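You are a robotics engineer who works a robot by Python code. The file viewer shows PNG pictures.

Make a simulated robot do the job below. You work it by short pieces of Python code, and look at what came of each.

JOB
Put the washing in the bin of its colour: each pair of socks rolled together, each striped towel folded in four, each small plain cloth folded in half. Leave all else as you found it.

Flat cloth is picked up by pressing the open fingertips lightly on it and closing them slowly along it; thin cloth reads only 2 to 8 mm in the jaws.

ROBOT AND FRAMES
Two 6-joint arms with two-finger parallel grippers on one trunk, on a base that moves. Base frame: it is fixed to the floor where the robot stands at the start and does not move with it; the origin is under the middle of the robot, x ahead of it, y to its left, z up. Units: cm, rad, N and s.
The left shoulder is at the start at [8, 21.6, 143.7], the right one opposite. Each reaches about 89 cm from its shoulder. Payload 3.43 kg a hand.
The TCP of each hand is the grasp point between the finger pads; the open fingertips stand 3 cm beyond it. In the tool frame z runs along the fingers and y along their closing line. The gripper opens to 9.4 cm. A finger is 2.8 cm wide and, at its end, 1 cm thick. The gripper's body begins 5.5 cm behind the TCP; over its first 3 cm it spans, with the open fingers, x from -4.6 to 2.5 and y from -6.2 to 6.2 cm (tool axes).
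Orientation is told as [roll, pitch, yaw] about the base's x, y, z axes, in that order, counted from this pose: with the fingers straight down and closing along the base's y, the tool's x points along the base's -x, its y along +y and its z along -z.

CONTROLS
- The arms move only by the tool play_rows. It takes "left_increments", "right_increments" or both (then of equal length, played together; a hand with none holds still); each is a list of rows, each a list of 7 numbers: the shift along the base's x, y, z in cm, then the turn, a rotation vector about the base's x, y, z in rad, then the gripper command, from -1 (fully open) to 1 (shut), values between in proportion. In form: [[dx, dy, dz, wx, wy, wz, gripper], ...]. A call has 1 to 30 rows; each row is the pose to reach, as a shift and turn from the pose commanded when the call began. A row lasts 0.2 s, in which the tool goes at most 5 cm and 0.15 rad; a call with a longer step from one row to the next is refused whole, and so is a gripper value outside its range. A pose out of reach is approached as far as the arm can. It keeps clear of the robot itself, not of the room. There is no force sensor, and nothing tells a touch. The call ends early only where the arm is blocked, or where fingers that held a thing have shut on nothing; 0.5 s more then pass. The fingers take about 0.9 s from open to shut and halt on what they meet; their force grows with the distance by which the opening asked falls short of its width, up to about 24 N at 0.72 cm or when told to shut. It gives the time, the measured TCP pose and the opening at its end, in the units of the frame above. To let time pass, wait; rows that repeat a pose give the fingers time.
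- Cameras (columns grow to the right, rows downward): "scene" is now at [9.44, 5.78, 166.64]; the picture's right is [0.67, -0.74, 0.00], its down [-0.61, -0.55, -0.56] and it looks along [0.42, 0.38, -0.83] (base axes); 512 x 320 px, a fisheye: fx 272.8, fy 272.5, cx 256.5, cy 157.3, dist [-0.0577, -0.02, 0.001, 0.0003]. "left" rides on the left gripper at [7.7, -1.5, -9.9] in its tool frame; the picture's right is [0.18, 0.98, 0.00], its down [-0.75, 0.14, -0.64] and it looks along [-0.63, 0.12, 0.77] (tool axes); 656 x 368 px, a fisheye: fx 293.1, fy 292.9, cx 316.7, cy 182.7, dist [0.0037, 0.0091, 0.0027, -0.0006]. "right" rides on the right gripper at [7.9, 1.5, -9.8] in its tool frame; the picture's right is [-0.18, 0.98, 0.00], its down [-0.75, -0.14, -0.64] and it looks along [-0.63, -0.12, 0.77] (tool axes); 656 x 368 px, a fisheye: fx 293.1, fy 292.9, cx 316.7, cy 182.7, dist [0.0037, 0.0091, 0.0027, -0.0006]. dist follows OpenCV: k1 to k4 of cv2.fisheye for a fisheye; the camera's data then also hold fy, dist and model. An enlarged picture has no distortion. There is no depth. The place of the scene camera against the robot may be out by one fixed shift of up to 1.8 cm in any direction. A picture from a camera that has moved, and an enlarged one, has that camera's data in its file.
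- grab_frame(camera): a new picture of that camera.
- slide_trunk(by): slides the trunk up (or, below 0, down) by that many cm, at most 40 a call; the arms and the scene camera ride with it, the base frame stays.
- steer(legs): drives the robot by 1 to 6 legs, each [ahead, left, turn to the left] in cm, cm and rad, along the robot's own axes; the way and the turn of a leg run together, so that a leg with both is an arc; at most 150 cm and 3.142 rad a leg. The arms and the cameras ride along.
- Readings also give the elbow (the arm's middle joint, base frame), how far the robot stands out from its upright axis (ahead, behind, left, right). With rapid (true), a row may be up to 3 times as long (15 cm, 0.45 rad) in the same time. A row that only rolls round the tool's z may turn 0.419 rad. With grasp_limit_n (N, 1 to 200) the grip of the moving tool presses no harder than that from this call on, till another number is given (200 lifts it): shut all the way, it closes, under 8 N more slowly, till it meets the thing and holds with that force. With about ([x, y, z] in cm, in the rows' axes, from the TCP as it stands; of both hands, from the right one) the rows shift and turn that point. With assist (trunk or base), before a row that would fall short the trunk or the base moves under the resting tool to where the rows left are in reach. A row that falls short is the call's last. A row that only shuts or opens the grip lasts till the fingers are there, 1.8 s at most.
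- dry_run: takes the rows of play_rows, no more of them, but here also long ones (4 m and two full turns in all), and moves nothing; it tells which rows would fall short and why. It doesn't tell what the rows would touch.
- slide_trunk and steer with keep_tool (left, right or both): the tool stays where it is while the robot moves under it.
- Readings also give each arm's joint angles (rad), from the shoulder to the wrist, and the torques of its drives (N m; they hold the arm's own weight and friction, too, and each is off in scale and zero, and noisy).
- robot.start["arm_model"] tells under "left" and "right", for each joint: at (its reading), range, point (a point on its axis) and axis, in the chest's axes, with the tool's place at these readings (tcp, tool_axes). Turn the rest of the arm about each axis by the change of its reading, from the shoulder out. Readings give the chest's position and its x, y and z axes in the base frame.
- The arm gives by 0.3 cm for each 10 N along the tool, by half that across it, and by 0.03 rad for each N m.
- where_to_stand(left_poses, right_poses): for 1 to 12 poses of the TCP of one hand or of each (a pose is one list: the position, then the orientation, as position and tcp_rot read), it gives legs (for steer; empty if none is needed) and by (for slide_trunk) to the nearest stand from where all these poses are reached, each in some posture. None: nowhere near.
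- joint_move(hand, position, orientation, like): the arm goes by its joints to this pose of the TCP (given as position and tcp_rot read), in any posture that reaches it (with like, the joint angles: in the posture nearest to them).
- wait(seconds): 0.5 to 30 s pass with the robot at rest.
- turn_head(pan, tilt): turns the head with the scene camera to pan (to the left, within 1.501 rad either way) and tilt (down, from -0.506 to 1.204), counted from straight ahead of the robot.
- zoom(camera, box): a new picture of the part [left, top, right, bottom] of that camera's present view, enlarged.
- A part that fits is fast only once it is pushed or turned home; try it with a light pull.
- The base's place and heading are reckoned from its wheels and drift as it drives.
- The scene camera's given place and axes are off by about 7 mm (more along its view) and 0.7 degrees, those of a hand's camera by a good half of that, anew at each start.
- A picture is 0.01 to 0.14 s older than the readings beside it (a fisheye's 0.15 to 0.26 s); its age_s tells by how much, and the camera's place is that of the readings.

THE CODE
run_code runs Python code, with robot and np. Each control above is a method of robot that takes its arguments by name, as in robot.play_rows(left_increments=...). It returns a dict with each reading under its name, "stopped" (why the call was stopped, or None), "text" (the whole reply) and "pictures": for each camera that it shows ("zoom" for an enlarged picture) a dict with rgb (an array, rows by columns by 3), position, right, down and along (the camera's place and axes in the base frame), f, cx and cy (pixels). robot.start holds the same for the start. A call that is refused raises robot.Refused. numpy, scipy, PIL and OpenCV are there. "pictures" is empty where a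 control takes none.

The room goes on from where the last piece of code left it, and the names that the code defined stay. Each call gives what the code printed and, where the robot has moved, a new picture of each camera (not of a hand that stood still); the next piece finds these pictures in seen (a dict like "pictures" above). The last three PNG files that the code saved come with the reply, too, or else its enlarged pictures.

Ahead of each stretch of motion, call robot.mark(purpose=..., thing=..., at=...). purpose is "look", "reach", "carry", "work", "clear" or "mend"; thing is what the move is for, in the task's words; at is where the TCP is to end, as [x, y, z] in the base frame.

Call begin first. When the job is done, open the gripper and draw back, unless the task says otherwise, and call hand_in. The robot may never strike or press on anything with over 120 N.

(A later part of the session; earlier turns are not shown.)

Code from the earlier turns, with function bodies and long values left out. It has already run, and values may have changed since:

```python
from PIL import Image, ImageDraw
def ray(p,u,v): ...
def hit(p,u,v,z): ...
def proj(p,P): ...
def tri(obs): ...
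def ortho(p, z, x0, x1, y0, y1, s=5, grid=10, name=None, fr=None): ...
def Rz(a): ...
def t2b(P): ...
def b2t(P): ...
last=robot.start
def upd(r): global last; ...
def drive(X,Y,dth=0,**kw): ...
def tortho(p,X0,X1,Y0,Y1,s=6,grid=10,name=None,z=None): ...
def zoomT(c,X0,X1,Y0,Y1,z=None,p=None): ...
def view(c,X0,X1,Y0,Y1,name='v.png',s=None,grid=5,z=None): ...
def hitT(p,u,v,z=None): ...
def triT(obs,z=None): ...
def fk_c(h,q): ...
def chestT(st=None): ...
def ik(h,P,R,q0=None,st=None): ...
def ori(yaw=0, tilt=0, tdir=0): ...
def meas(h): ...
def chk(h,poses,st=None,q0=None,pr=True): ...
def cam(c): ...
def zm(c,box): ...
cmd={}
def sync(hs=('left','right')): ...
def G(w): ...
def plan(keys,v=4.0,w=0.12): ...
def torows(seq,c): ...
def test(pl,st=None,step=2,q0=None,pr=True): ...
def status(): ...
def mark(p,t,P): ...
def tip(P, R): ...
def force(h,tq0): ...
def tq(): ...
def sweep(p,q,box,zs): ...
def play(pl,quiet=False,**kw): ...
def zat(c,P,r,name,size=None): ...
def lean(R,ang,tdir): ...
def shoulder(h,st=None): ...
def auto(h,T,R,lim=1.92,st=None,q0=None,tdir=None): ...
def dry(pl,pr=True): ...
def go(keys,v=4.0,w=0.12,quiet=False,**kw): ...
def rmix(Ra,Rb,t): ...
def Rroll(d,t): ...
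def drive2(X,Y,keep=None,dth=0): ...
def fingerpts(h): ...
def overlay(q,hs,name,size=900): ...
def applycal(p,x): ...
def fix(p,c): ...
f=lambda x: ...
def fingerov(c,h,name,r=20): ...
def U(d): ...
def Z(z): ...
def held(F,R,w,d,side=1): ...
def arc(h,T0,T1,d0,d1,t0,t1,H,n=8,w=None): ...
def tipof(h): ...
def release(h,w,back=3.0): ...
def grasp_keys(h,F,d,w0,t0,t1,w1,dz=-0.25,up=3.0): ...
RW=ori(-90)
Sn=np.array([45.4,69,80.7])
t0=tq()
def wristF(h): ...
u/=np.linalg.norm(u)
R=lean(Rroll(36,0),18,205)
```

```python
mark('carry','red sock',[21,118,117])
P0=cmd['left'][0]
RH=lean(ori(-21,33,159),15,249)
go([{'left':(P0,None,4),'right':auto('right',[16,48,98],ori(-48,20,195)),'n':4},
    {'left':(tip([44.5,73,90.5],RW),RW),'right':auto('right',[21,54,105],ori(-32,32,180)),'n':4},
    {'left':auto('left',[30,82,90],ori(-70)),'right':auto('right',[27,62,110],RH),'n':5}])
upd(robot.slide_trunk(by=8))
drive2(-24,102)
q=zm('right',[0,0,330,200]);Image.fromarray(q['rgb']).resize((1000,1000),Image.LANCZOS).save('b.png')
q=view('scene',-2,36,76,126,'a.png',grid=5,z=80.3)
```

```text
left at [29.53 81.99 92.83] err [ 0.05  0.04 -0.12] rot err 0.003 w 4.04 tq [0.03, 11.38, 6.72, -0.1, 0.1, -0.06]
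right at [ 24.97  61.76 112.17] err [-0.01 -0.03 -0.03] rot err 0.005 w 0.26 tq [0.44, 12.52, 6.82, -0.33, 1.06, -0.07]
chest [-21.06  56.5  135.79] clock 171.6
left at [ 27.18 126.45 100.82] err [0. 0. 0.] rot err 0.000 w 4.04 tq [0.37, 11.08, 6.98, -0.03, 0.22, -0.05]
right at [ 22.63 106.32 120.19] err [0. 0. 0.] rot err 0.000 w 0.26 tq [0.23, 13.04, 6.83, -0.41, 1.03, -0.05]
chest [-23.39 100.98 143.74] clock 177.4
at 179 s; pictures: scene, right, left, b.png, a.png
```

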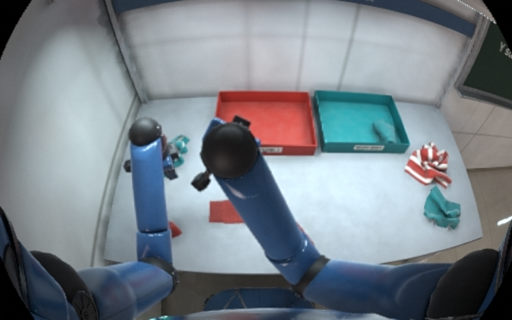

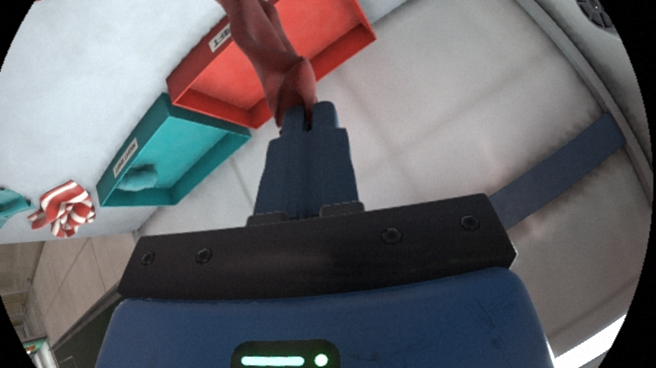

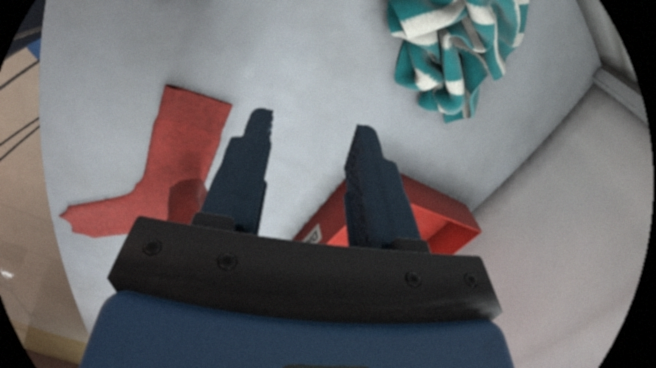

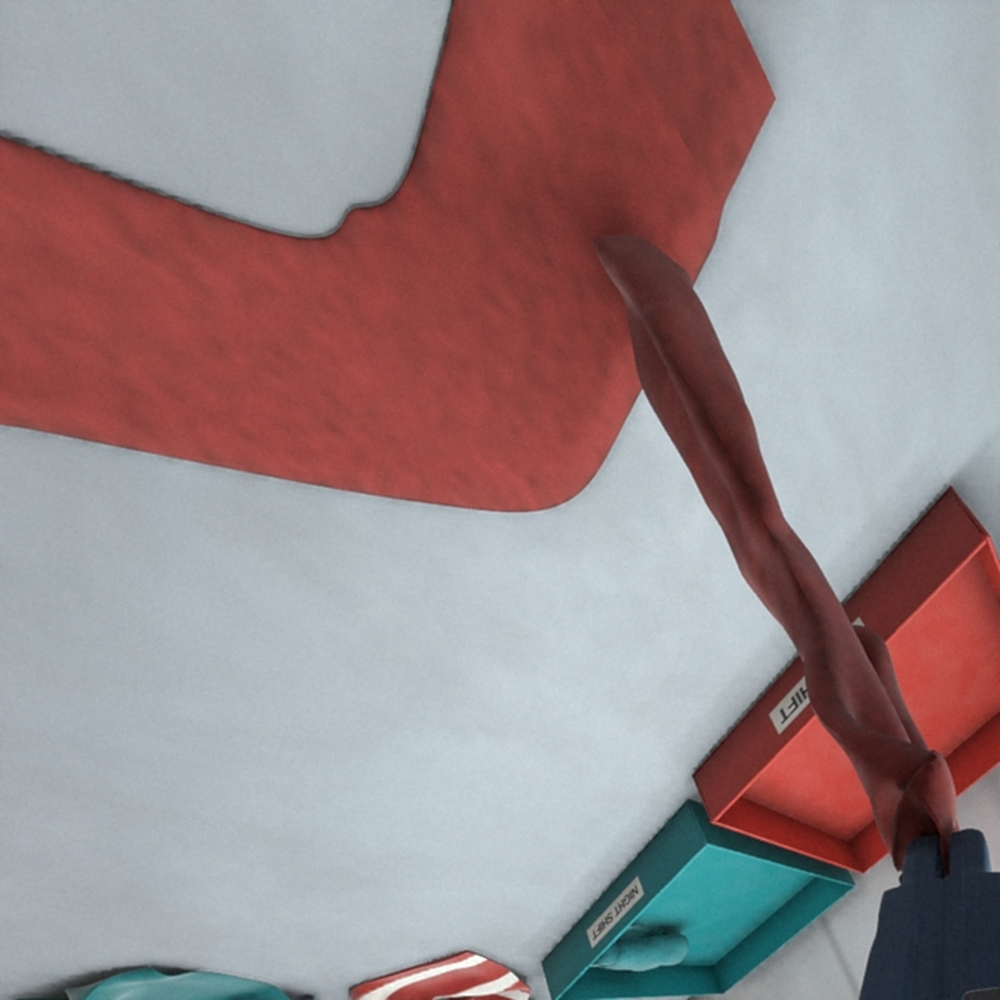

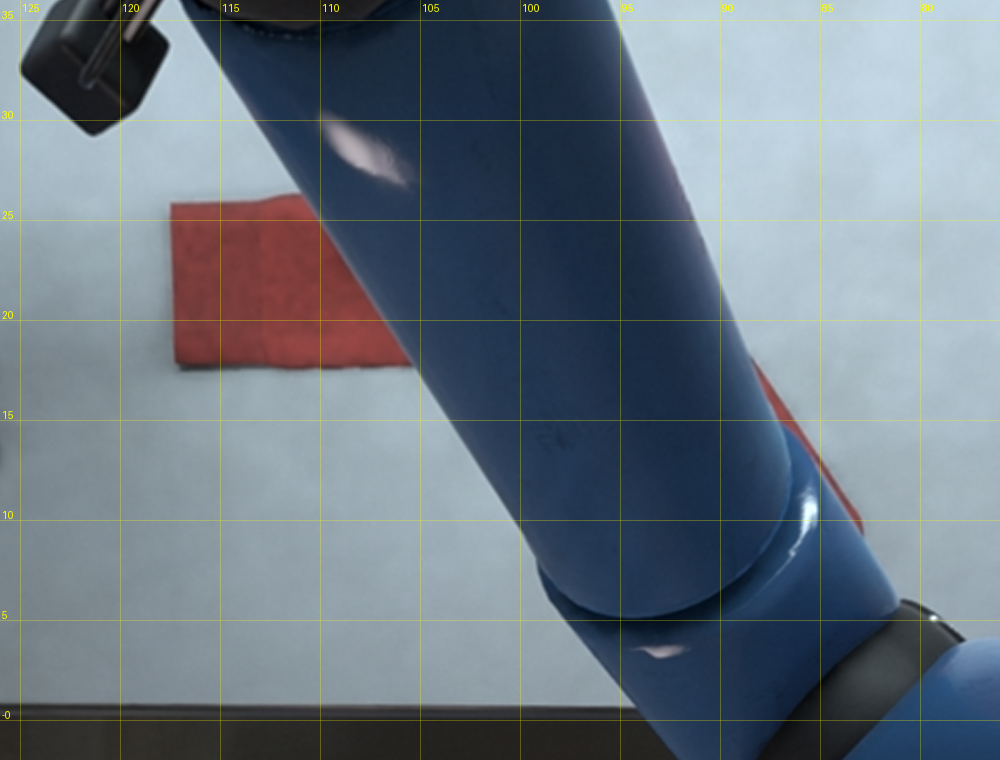

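```python
q1=zat('left',[22,108,83],70,'a.png',900)
q2=zm('right',[0,0,330,200])
tortho(q2,5,40,90,125,s=24,grid=2,name='b.png',z=80.3)
tortho(zoomT('left',0,35,80,125),0,35,80,125,s=22,grid=2,name='c.png',z=80.3)
print(b2t(q1['position']),b2t(q2['position']),tipof('right'))
```

```text
[ 21.79 133.24 109.89] [ 11.43 110.42 124.  ] [ 24.66 106.52 117.99]
at 179 s; pictures: a.png, b.png, c.png
```

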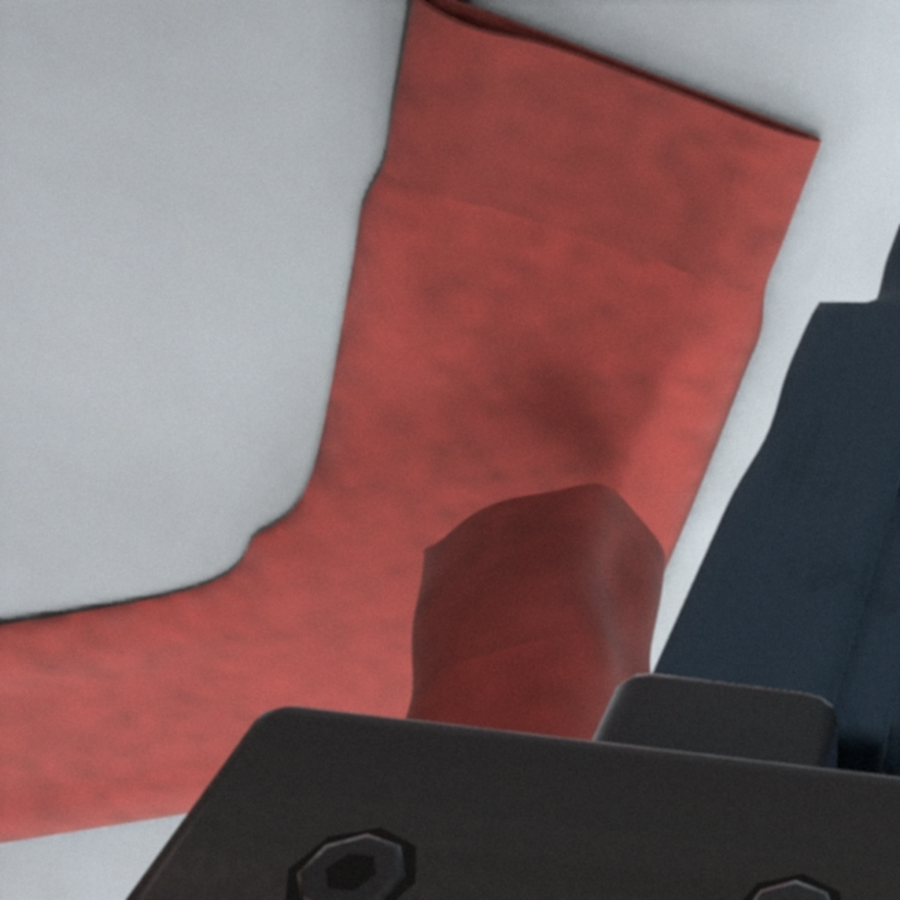

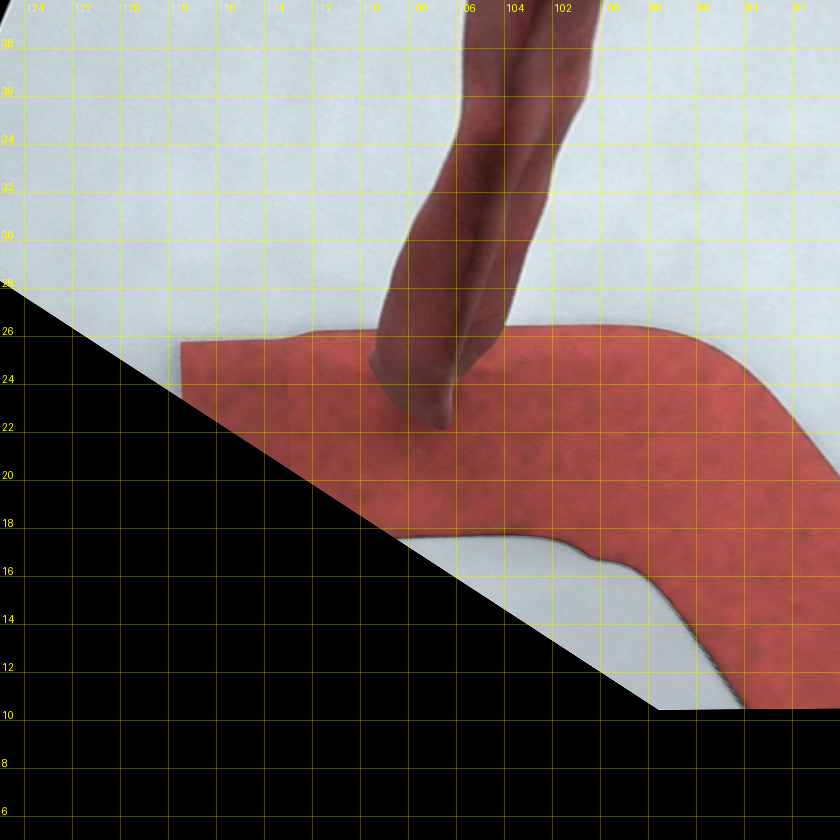

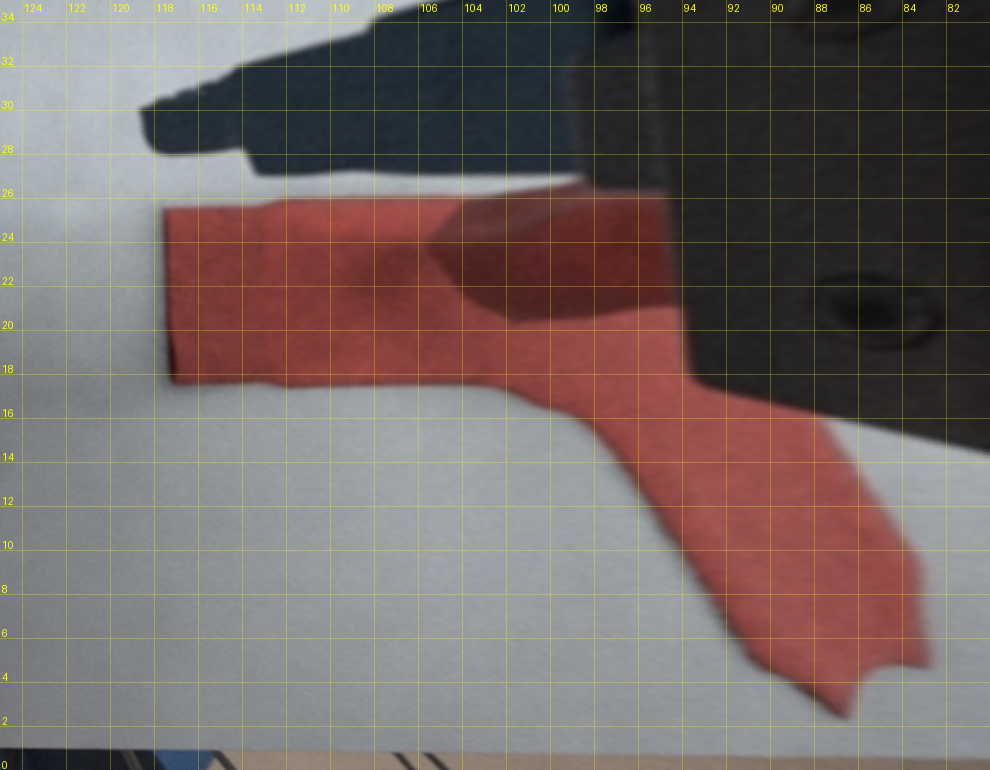

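```python
O=np.array([3.5,84.65,0]);d=35
mark('carry','red sock',O+6*U(d)+Z(84))
A=np.array([23.5,115.5,113.5]);B=O+5.5*U(d)+Z(83.0);RE=Rroll(d,0)
keys=[{'right':auto('right',[24.5,113,117.5],RH),'left':auto('left',[26,137,97],ori(-60))},{'right':auto('right',A,RH)}]
for t in (1/3,2/3,1):
    keys.append({'right':auto('right',A+(B-A)*t+np.array([3.5,-1.5,0])*np.sin(np.pi*t),rmix(RH,RE,t))})
go(keys,v=2.5)
q=view('scene',-2,36,76,126,'a.png',grid=5,z=80.5)
Image.fromarray(zm('right',[120,0,480,240])['rgb']).save('c.png')
```

```text
left at [ 25.57 136.88  99.95] err [-0.03  0.02 -0.02] rot err 0.006 w 4.04 tq [0.44, 11.66, 7.01, 0.01, 0.17, -0.05]
right at [ 8.01 87.76 85.98] err [ 0.   -0.05 -0.02] rot err 0.005 w 0.26 tq [0.49, 4.04, 8.77, -0.08, -0.07, -0.08]
chest [-23.41 101.01 143.74] clock 185.0
at 185 s; pictures: scene, right, left, a.png, c.png
```

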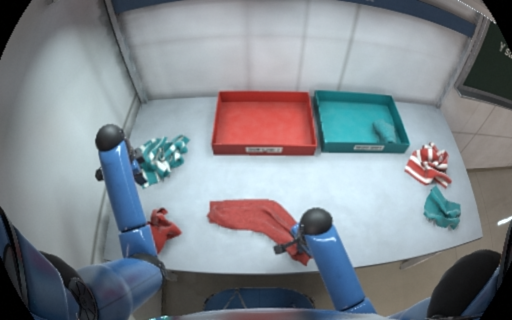

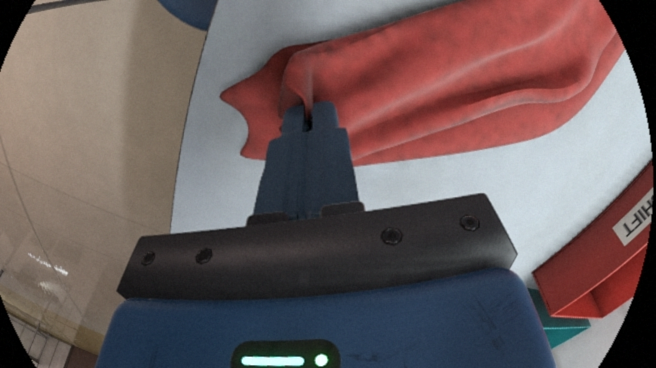

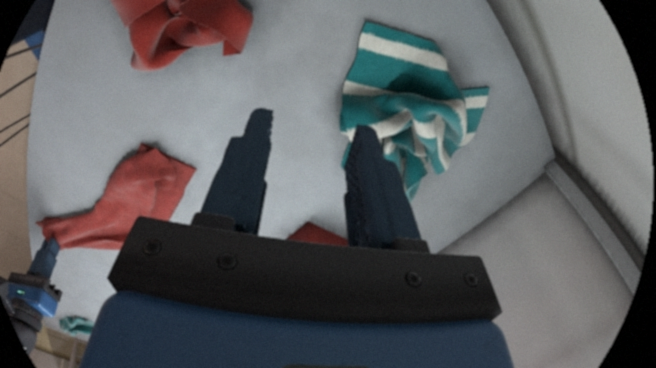

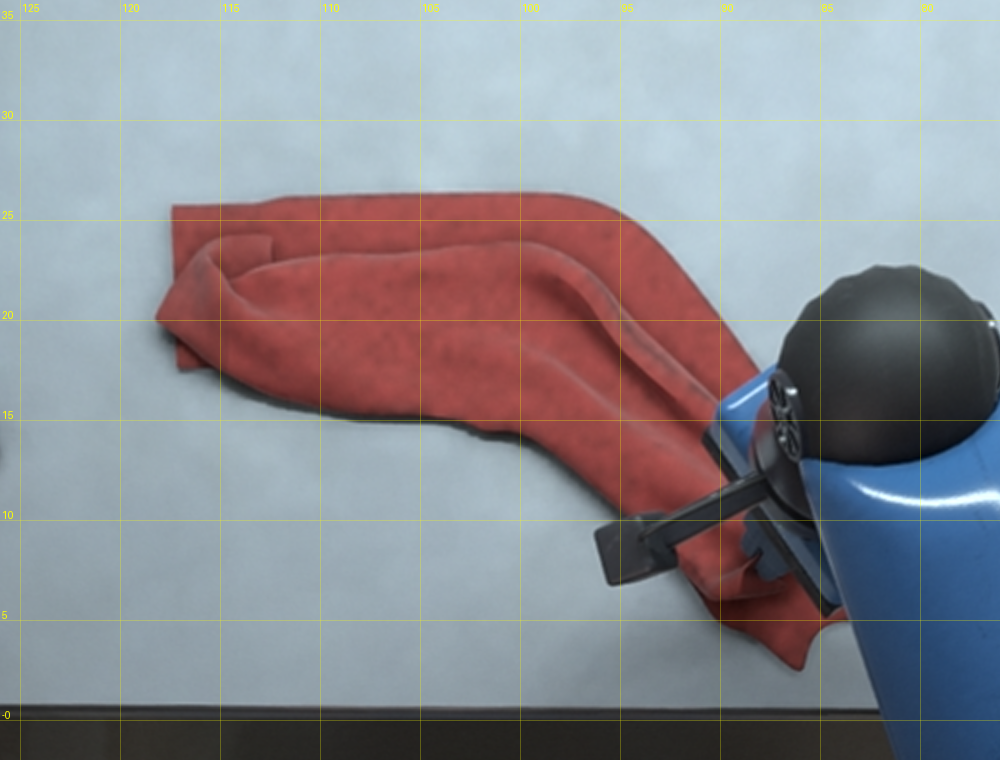

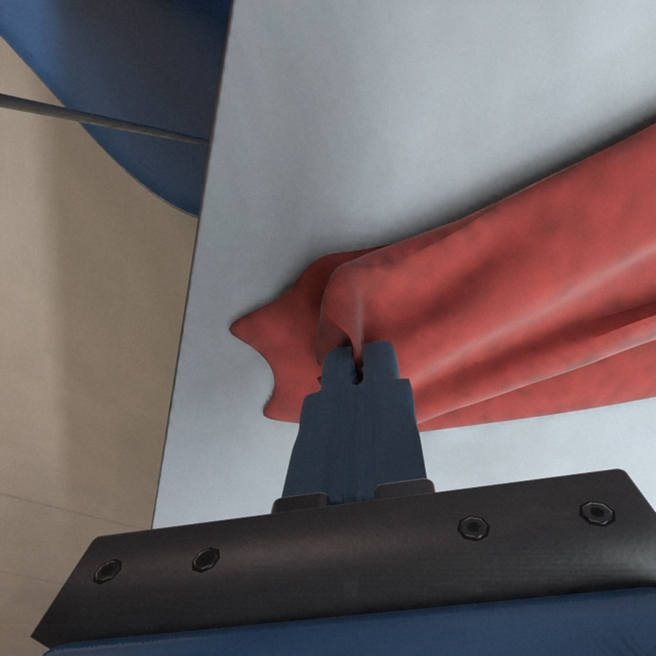

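```python
B=O+7.0*U(d)+0.6*U(d-90)+Z(80.75)
mark('clear','red sock',[20,68,95])
go([{'right':(tip(B,RE),RE),'n':3},{'right':(tip(B-2.2*U(d),RE),RE,4.8),'n':6},{'n':1},{'right':(tip(B-2.0*U(d)+[0.5,0,5.5],RE),RE),'n':3},
    {'right':auto('right',[20,68,92],ori(-30))}])
q=view('scene',-2,36,76,126,'a.png',grid=2,z=80.5)
zat('scene',O+8*U(d)+Z(81),24,'b.png',800)
```

```text
left at [ 25.56 136.9   99.95] err [-0.05  0.04 -0.02] rot err 0.006 w 4.04 tq [0.34, 11.89, 6.77, 0.02, 0.16, -0.06]
right at [19.94 67.92 95.02] err [ 0.04 -0.11  0.02] rot err 0.003 w 4.79 tq [-0.27, 9.45, 9.17, -0.21, 0.07, -0.01]
chest [-23.44 101.05 143.74] clock 190.3
at 190 s; pictures: scene, right, a.png, b.png
```

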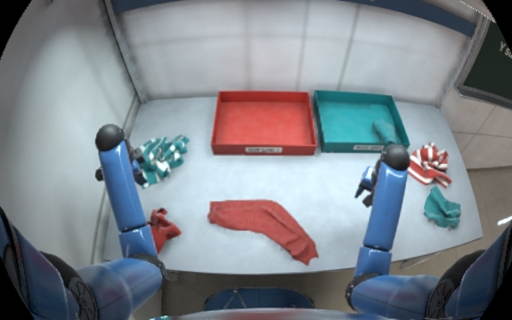

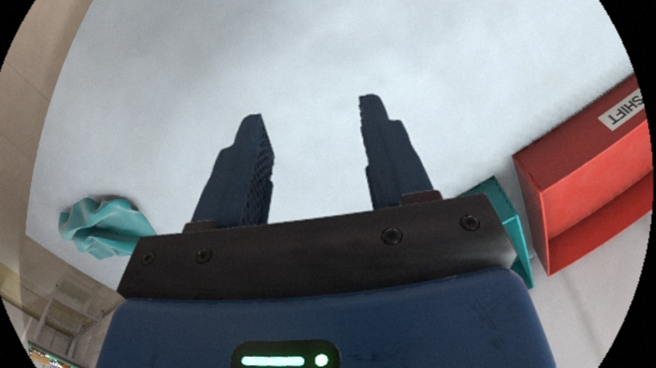

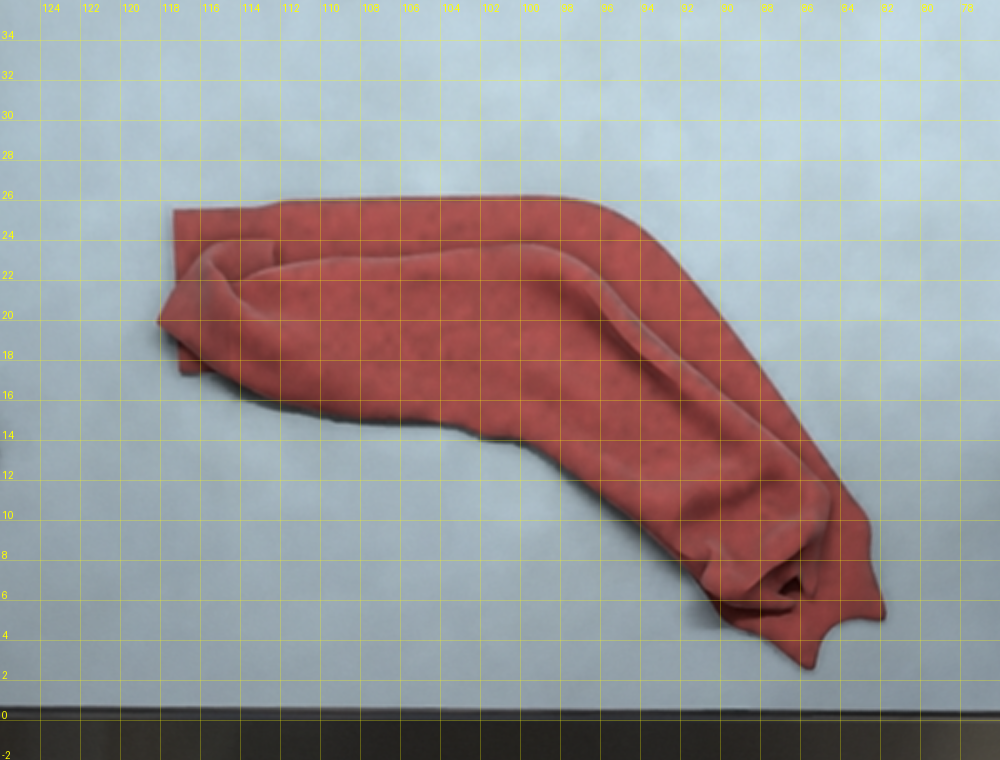

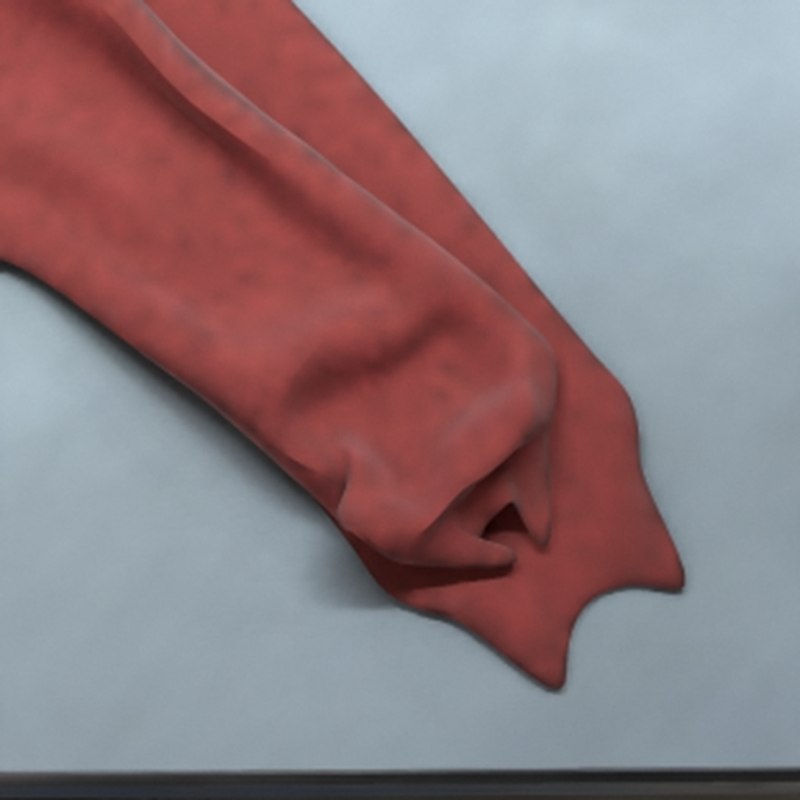

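```python
O=np.array([3.8,83.7,0]);d=39
F=O+7.2*U(d)+0.4*U(d+90)+Z(80.55)
mark('reach','red socks',F+Z(3))
ks=[{'left':auto('left',[20,110,91],ori(-55))}]+grasp_keys('left',F,d,5.4,-4,-6,0.7,dz=-0.1,up=4)
T0=F-0.35*U(d);T1=O+15.6*U(d)+1.0*U(d+90)+Z(82.4)
pl=plan(ks+arc('left',T0,T1,d,d+3,-6,45,3.6));dry(pl);test(pl)
```

```text
36 rows: left hand would fall short: row 12, 13, 14, 15, 16, 17, 18, 19, 20, 21, 22 (row 12: the arm would meet the robot's body; short by 1.4 cm and 0.0 rad; another posture of the arm reaches the last pose; with assist the robot looks for a place from which the rows are in reach)
left 36 rows; short: [] 
   min [-1.04  0.06  0.92 -0.1  -1.92 -1.29] max [ 0.26  0.37  1.9   0.69 -1.54  0.16]
at 190 s; pictures: scene
```

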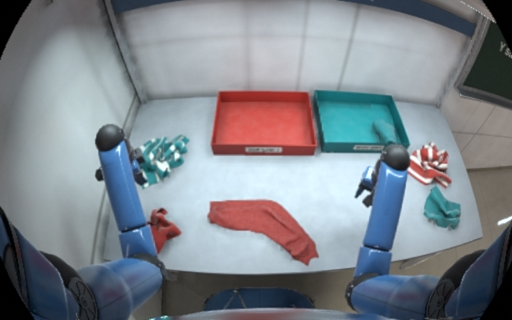

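```python
ks=grasp_keys('right',F,d,5.4,-4,-6,0.7,dz=-0.1,up=4)
pl=plan(ks+arc('right',T0,T1,d,d+3,-6,42,3.6));dry(pl);test(pl)
F2=np.array([15.3,93.5,81.3]);ks=[{'left':auto('left',[20,110,91],ori(-55))}]+grasp_keys('left',F2,42,4.6,-14,-26,1.3)
pl=plan(ks+arc('left',F2,np.array([20.3,100,82.4]),42,62,-26,48,3.6));dry(pl);test(pl)
ks=grasp_keys('right',F2,42,4.6,-14,-26,1.3)
pl=plan(ks+arc('right',F2,np.array([20.3,100,82.4]),42,62,-26,48,3.6));dry(pl);test(pl)
```

```text
34 rows: right hand would fall short: row 27, 28, 29, 30 (row 27: joint 5 at its end (1 is at the shoulder); short by 2.0 cm and 0.122 rad; another posture of the arm reaches the last pose; with assist the robot looks for a place from which the rows are in reach)
right 34 rows; short: [(30, 1.0)] 
   min [-0.55 -0.36  0.71 -0.14 -2.01  0.35] max [ 0.21  0.51  2.08  0.04 -1.45  1.37]
39 rows: every row is in reach
left 39 rows; short: [] 
   min [-1.01  0.06  0.98 -0.45 -1.94 -1.3 ] max [ 0.27  0.31  1.92  0.78 -1.54  0.21]
40 rows: right hand would fall short: row 29, 30 (row 29: the arm is stretched; short by 0.9 cm and 0.087 rad; no clear posture reaches the last pose from here; it does with the base 0.0 cm ahead and 30.0 to the left; it does with the tool turned by [0.506, -0.122, 0.0] rad about the base axes; with assist the robot looks for a place from which the rows are in reach)
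right 40 rows; short: [(38, 2.0), (39, 3.9)] 
   min [-0.7  -0.31  0.22 -0.3  -1.92  0.35] max [ 0.2   0.81  1.97  0.21 -1.09  1.23]
at 190 s; pictures: scene
```

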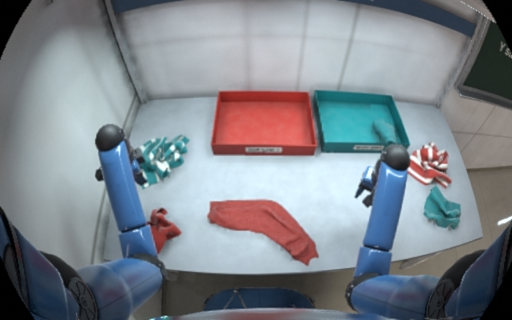

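```python
drive2(-25,95)
q=view('scene',-2,22,76,102,'a.png',grid=2,z=80.5)
```

```text
left at [ 23.18 131.18  99.98] err [0. 0. 0.] rot err 0.000 w 4.04 tq [0.36, 11.42, 7.18, -0.05, 0.17, -0.04]
right at [18.53 62.22 95.02] err [0. 0. 0.] rot err 0.000 w 4.79 tq [0.06, 9.81, 8.81, -0.01, -0.01, -0.08]
chest [-25.3   94.59 143.74] clock 192.6
at 193 s; pictures: scene, right, left, a.png
```

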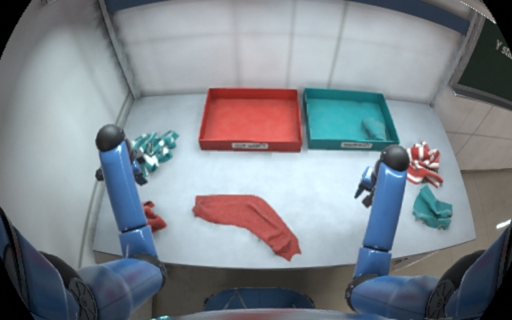

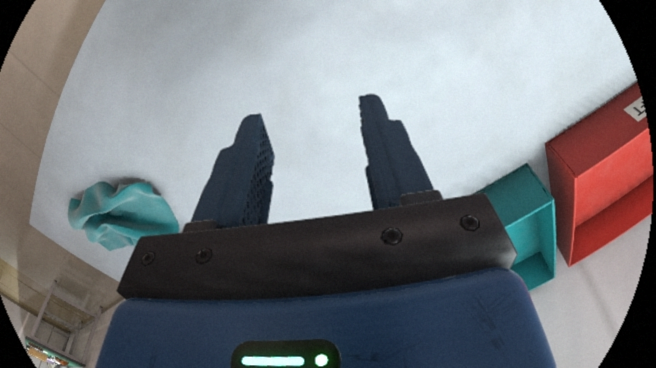

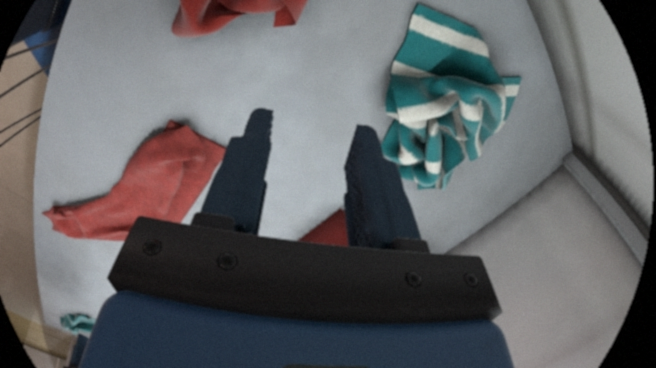

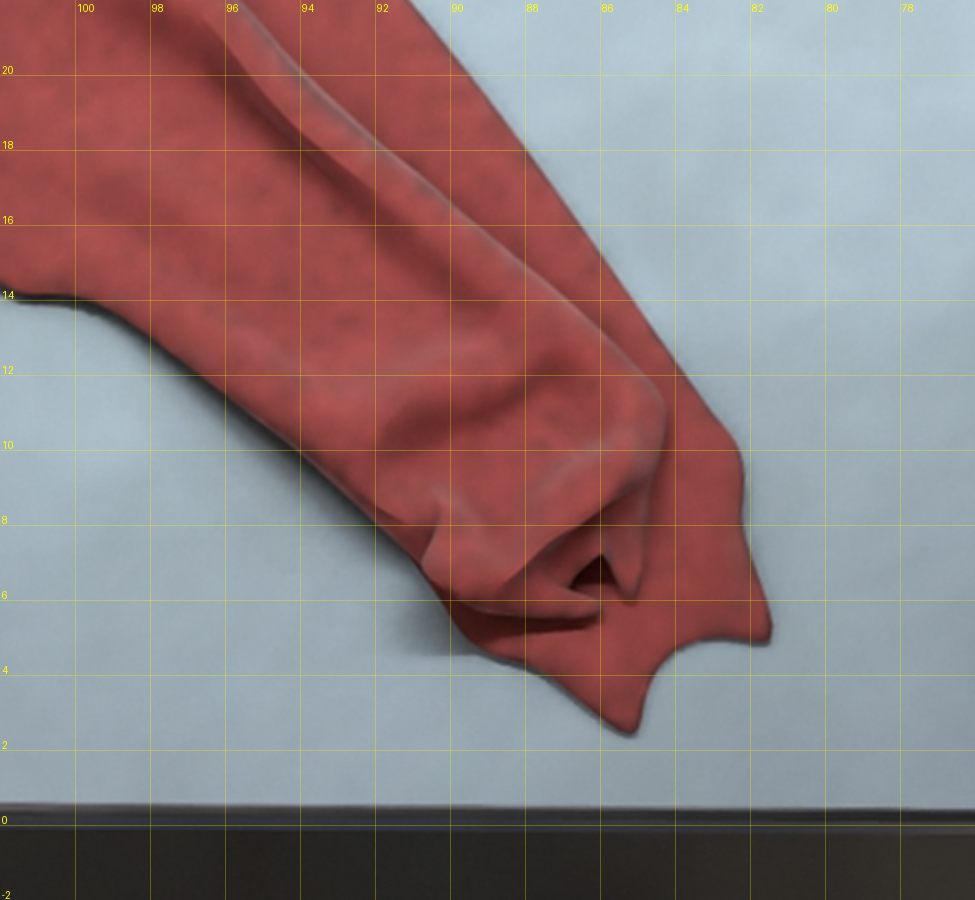

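```python
O=np.array([3.7,83.3,0]);d=39
F=O+7.6*U(d)+0.2*U(d+90)+Z(80.5)
mark('reach','red socks',F+Z(3))
ks=[{'left':auto('left',[19,106,91],ori(-55))+(5.2,)}]+grasp_keys('left',F,d,5.2,-4,-6,0.7,dz=-0.05,up=4)
go(ks)
Image.fromarray(zm('left',[170,20,470,220])['rgb']).save('c.png')
zat('scene',F,24,'a.png',800)
```

```text
left at [ 9.   87.88 83.47] err [0.03 0.06 0.07] rot err 0.009 w 0.87 tq [0.86, 8.64, 5.93, -0.22, -0.07, -0.05]
right at [18.55 62.33 95.05] err [0.02 0.11 0.03] rot err 0.002 w 4.79 tq [0.2, 9.81, 8.76, -0.07, -0.05, -0.05]
chest [-25.29  94.74 143.74] clock 203.0
at 203 s; pictures: scene, left, c.png, a.png
```

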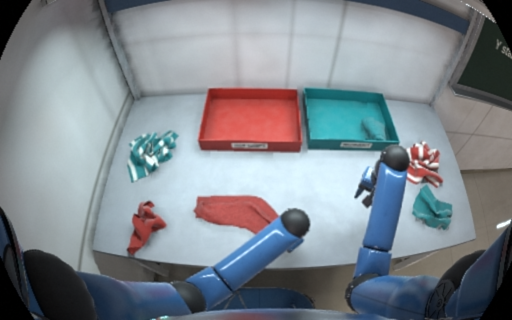

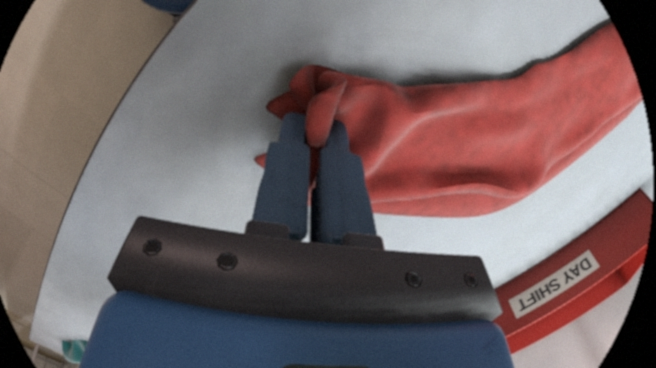

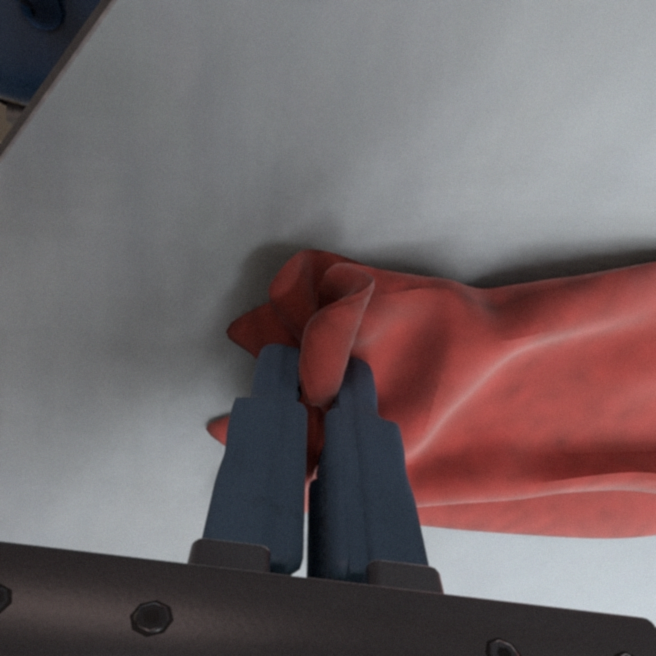

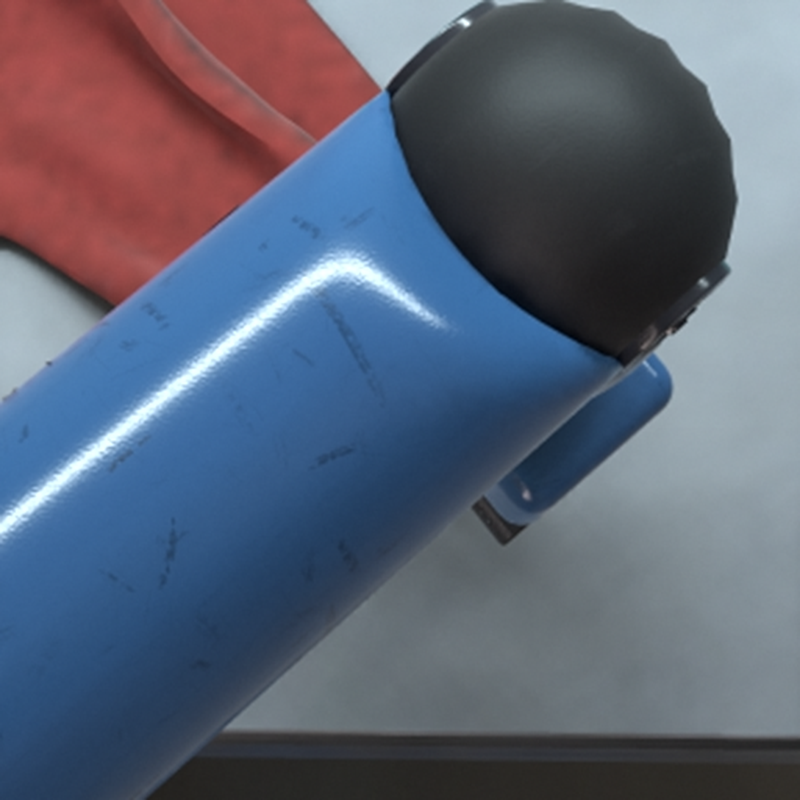

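```python
T0=tipof('left');T1=O+15.6*U(d)+0.8*U(d+90)+Z(82.3)
mark('work','red socks',T1)
go(arc('left',T0,T1,d,d+3,-6,48,3.6),v=2.5,w=0.13)
Image.fromarray(zm('left',[170,20,470,220])['rgb']).save('c.png')
R=Rroll(42,-8)
mark('reach','red socks',O+14*U(d)+Z(90))
go(release('left',2.6)+[{'left':(tip(O+14.5*U(d)+Z(87),R),R,4.6)}],w=0.14)
q=view('left',2,30,78,112,'b.png',grid=2,z=81.3)
zat('left',O+13*U(d)+Z(81),90,'a.png',800)
```

```text
left at [17.01 95.37 84.29] err [ 0.03  0.14 -0.02] rot err 0.006 w 0.57 tq [-0.08, 13.66, 5.53, 0.67, -0.7, 0.02]
right at [18.53 62.34 95.06] err [-0.    0.11  0.04] rot err 0.002 w 4.79 tq [0.1, 10.07, 8.8, -0.09, -0.03, -0.07]
chest [-25.32  94.74 143.74] clock 205.3
left at [14.66 92.32 89.98] err [-0.    0.18  0.01] rot err 0.006 w 4.58 tq [0.71, 10.47, 6.98, -0.06, 0.03, -0.07]
right at [18.53 62.32 95.06] err [-0.01  0.09  0.04] rot err 0.002 w 4.79 tq [0.23, 9.46, 9.03, -0.04, 0.03, -0.07]
chest [-25.32  94.71 143.74] clock 208.6
at 209 s; pictures: scene, left, c.png, b.png, a.png
```

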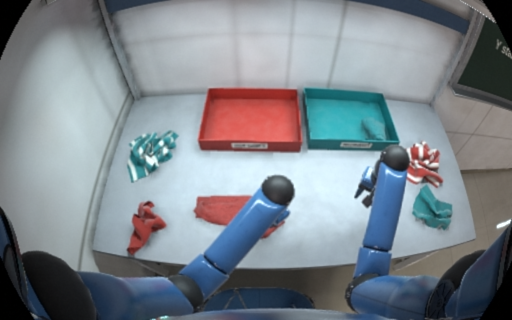

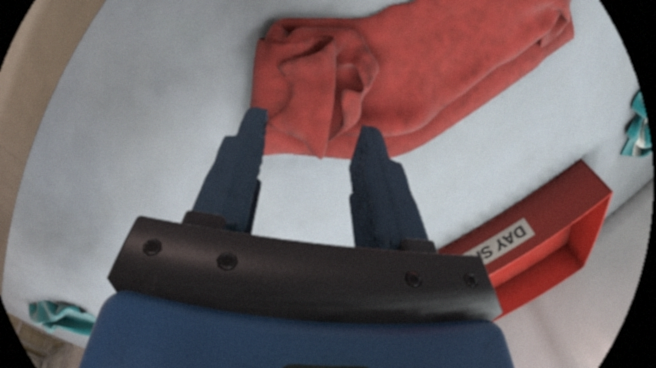

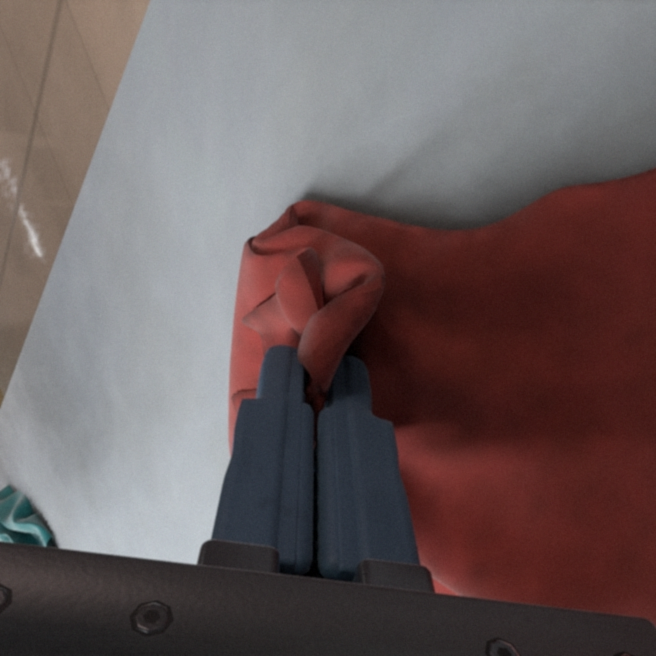

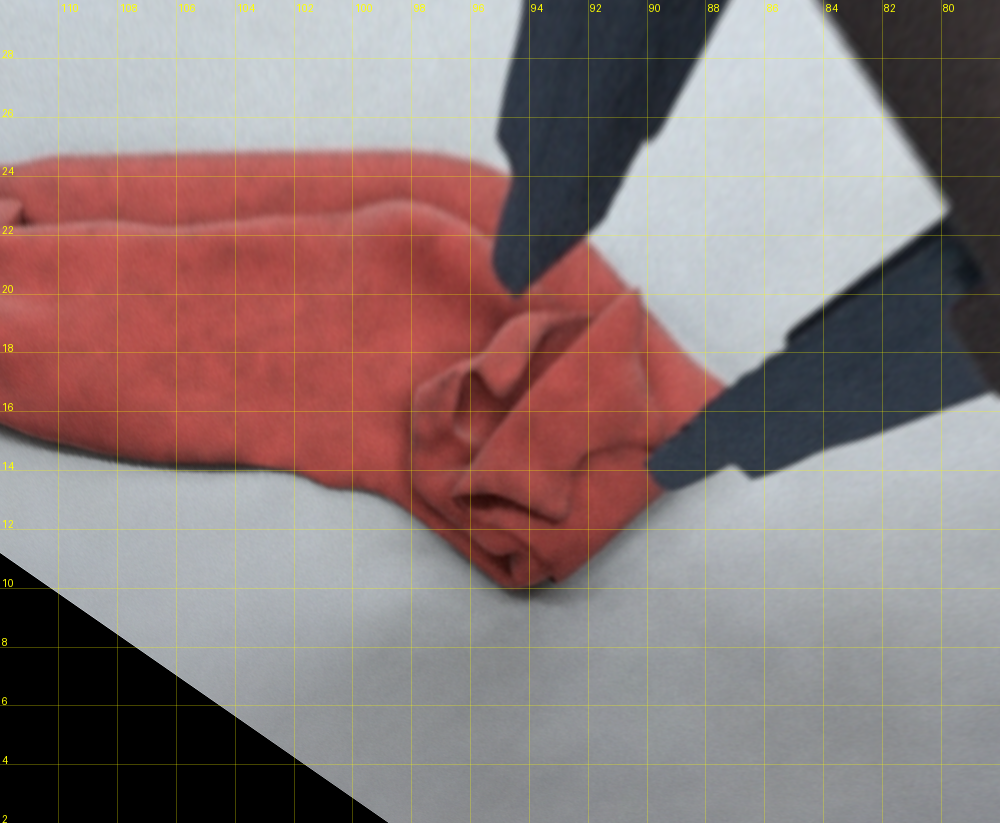

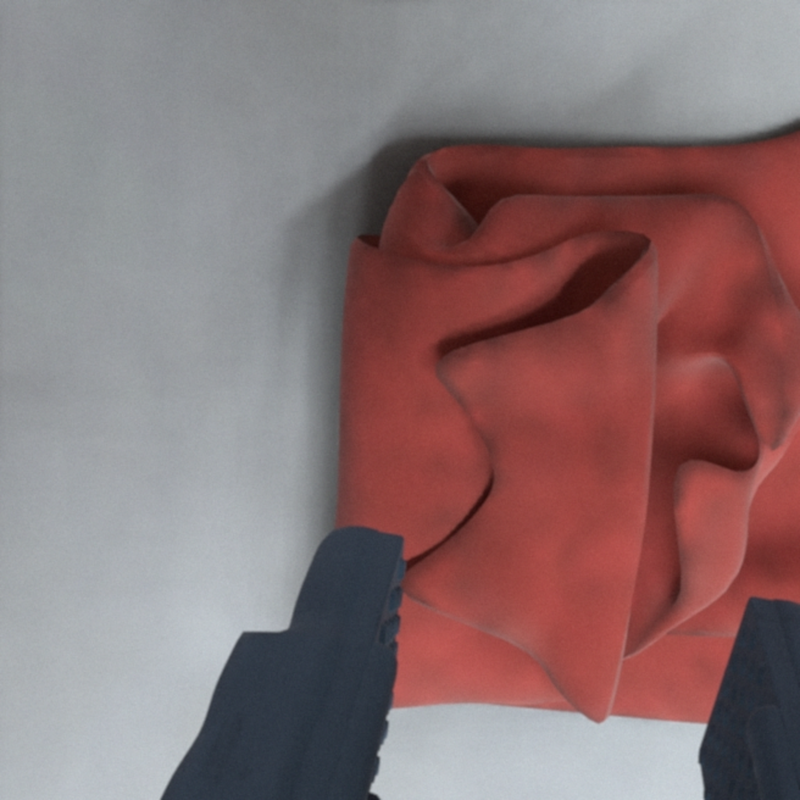

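```python
def flip(h,F,d0,w0,T1,d1,H,hover,thing,t0=-15,w1=1.3):
    F=np.array(F,float);T1=np.array(T1,float)
    mark('reach',thing,F+Z(3))
    go(grasp_keys(h,F,d0,w0,t0,-27,w1,up=3.8),quiet=True);print('held',last[h+'_grip_width'])
    zat(h,F,100,'c.png',700)
    if last[h+'_grip_width']<0.5: raise Exception('thin grasp')
    mark('work',thing,T1+Z(2))
    go(arc(h,tipof(h),T1,d0,d1,-27,48,H),v=2.5,w=0.13,quiet=True);print('held',last[h+'_grip_width'])
    R=Rroll(d1,-8);hv=np.array(hover,float)
    mark('reach',thing,hv+Z(3))
    go(release(h,3.0)+[{h:(tip(hv,R),R,5.2)}],w=0.14,quiet=True)
flip('left',[15.5,92.9,81.35],45,4.5,[19.6,99.8,82.4],66,3.6,[18.5,98,87.5],'red socks')
q=view('left',4,32,84,120,'b.png',grid=2,z=82)
zat('left',[18.5,98,81],100,'a.png',800)
```

```text
held 0.87
held 0.82
at 219 s; pictures: scene, left, c.png, b.png, a.png
```

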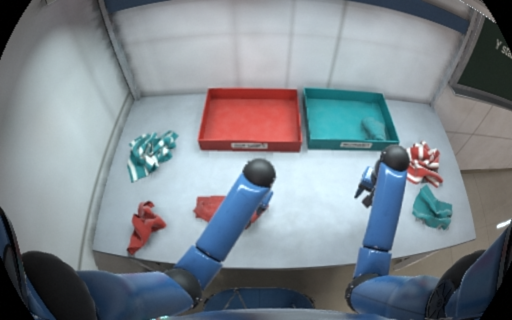

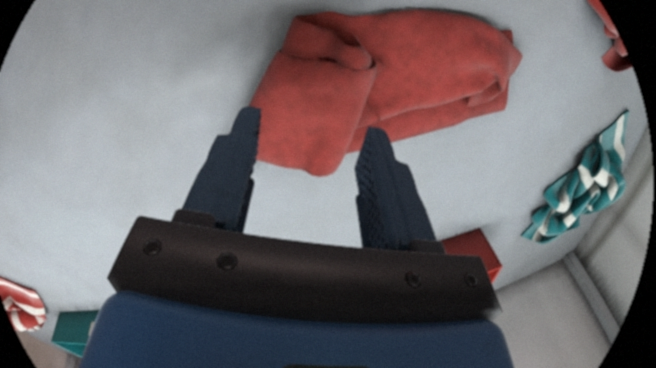

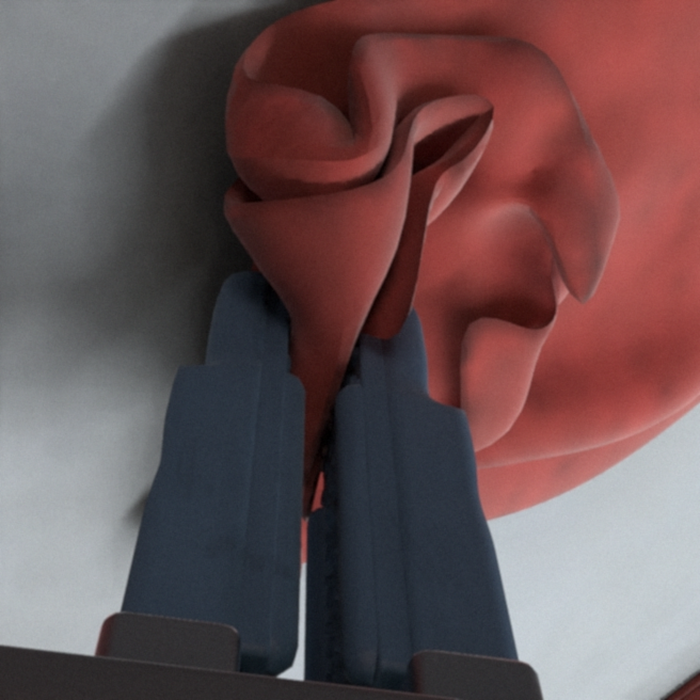

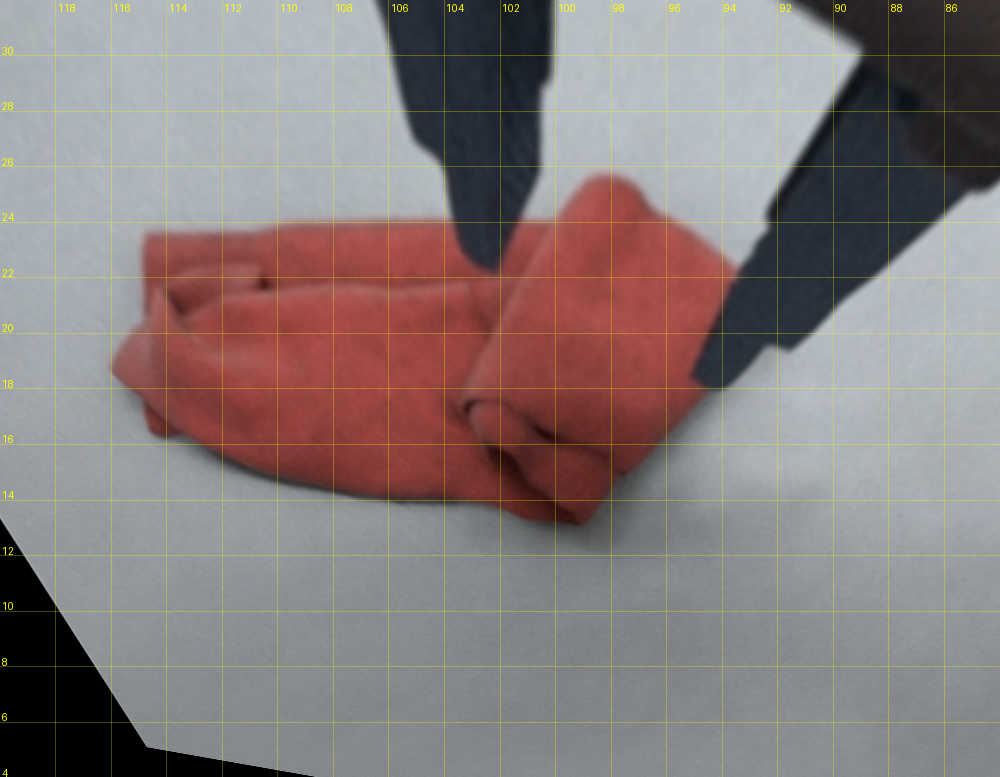

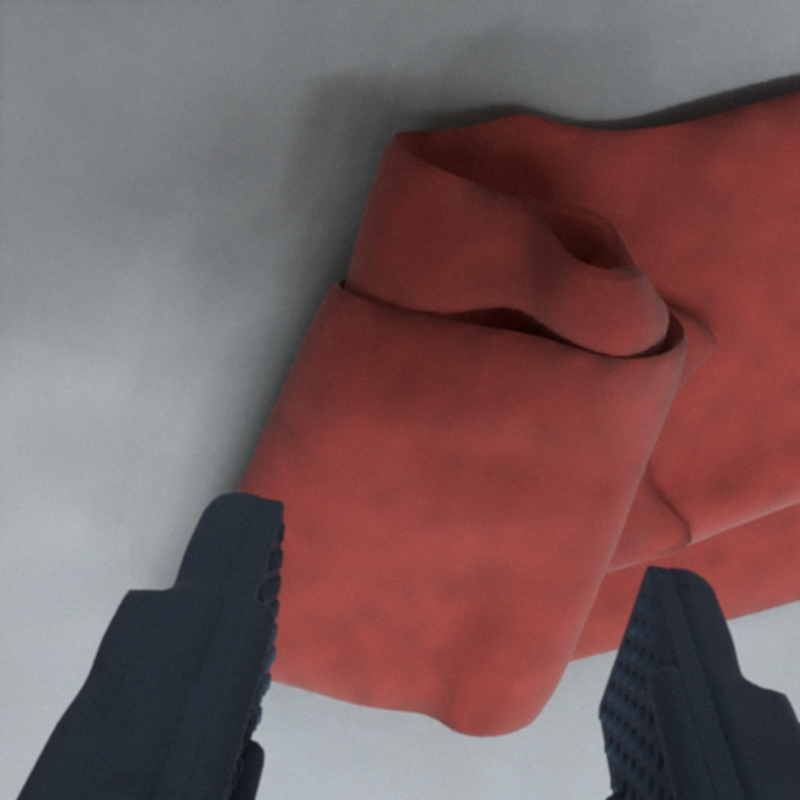

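```python
flip('left',[20.2,98.7,81.6],59,4.9,[19.8,107.8,82.5],92,3.9,[19.5,105,88],'red socks',t0=-16,w1=1.4)
q=view('left',6,34,92,124,'b.png',grid=2,z=82)
zat('scene',[19,106,81],24,'a.png',800)
```

```text
held 1.03
held 0.93
at 229 s; pictures: scene, left, c.png, b.png, a.png
```

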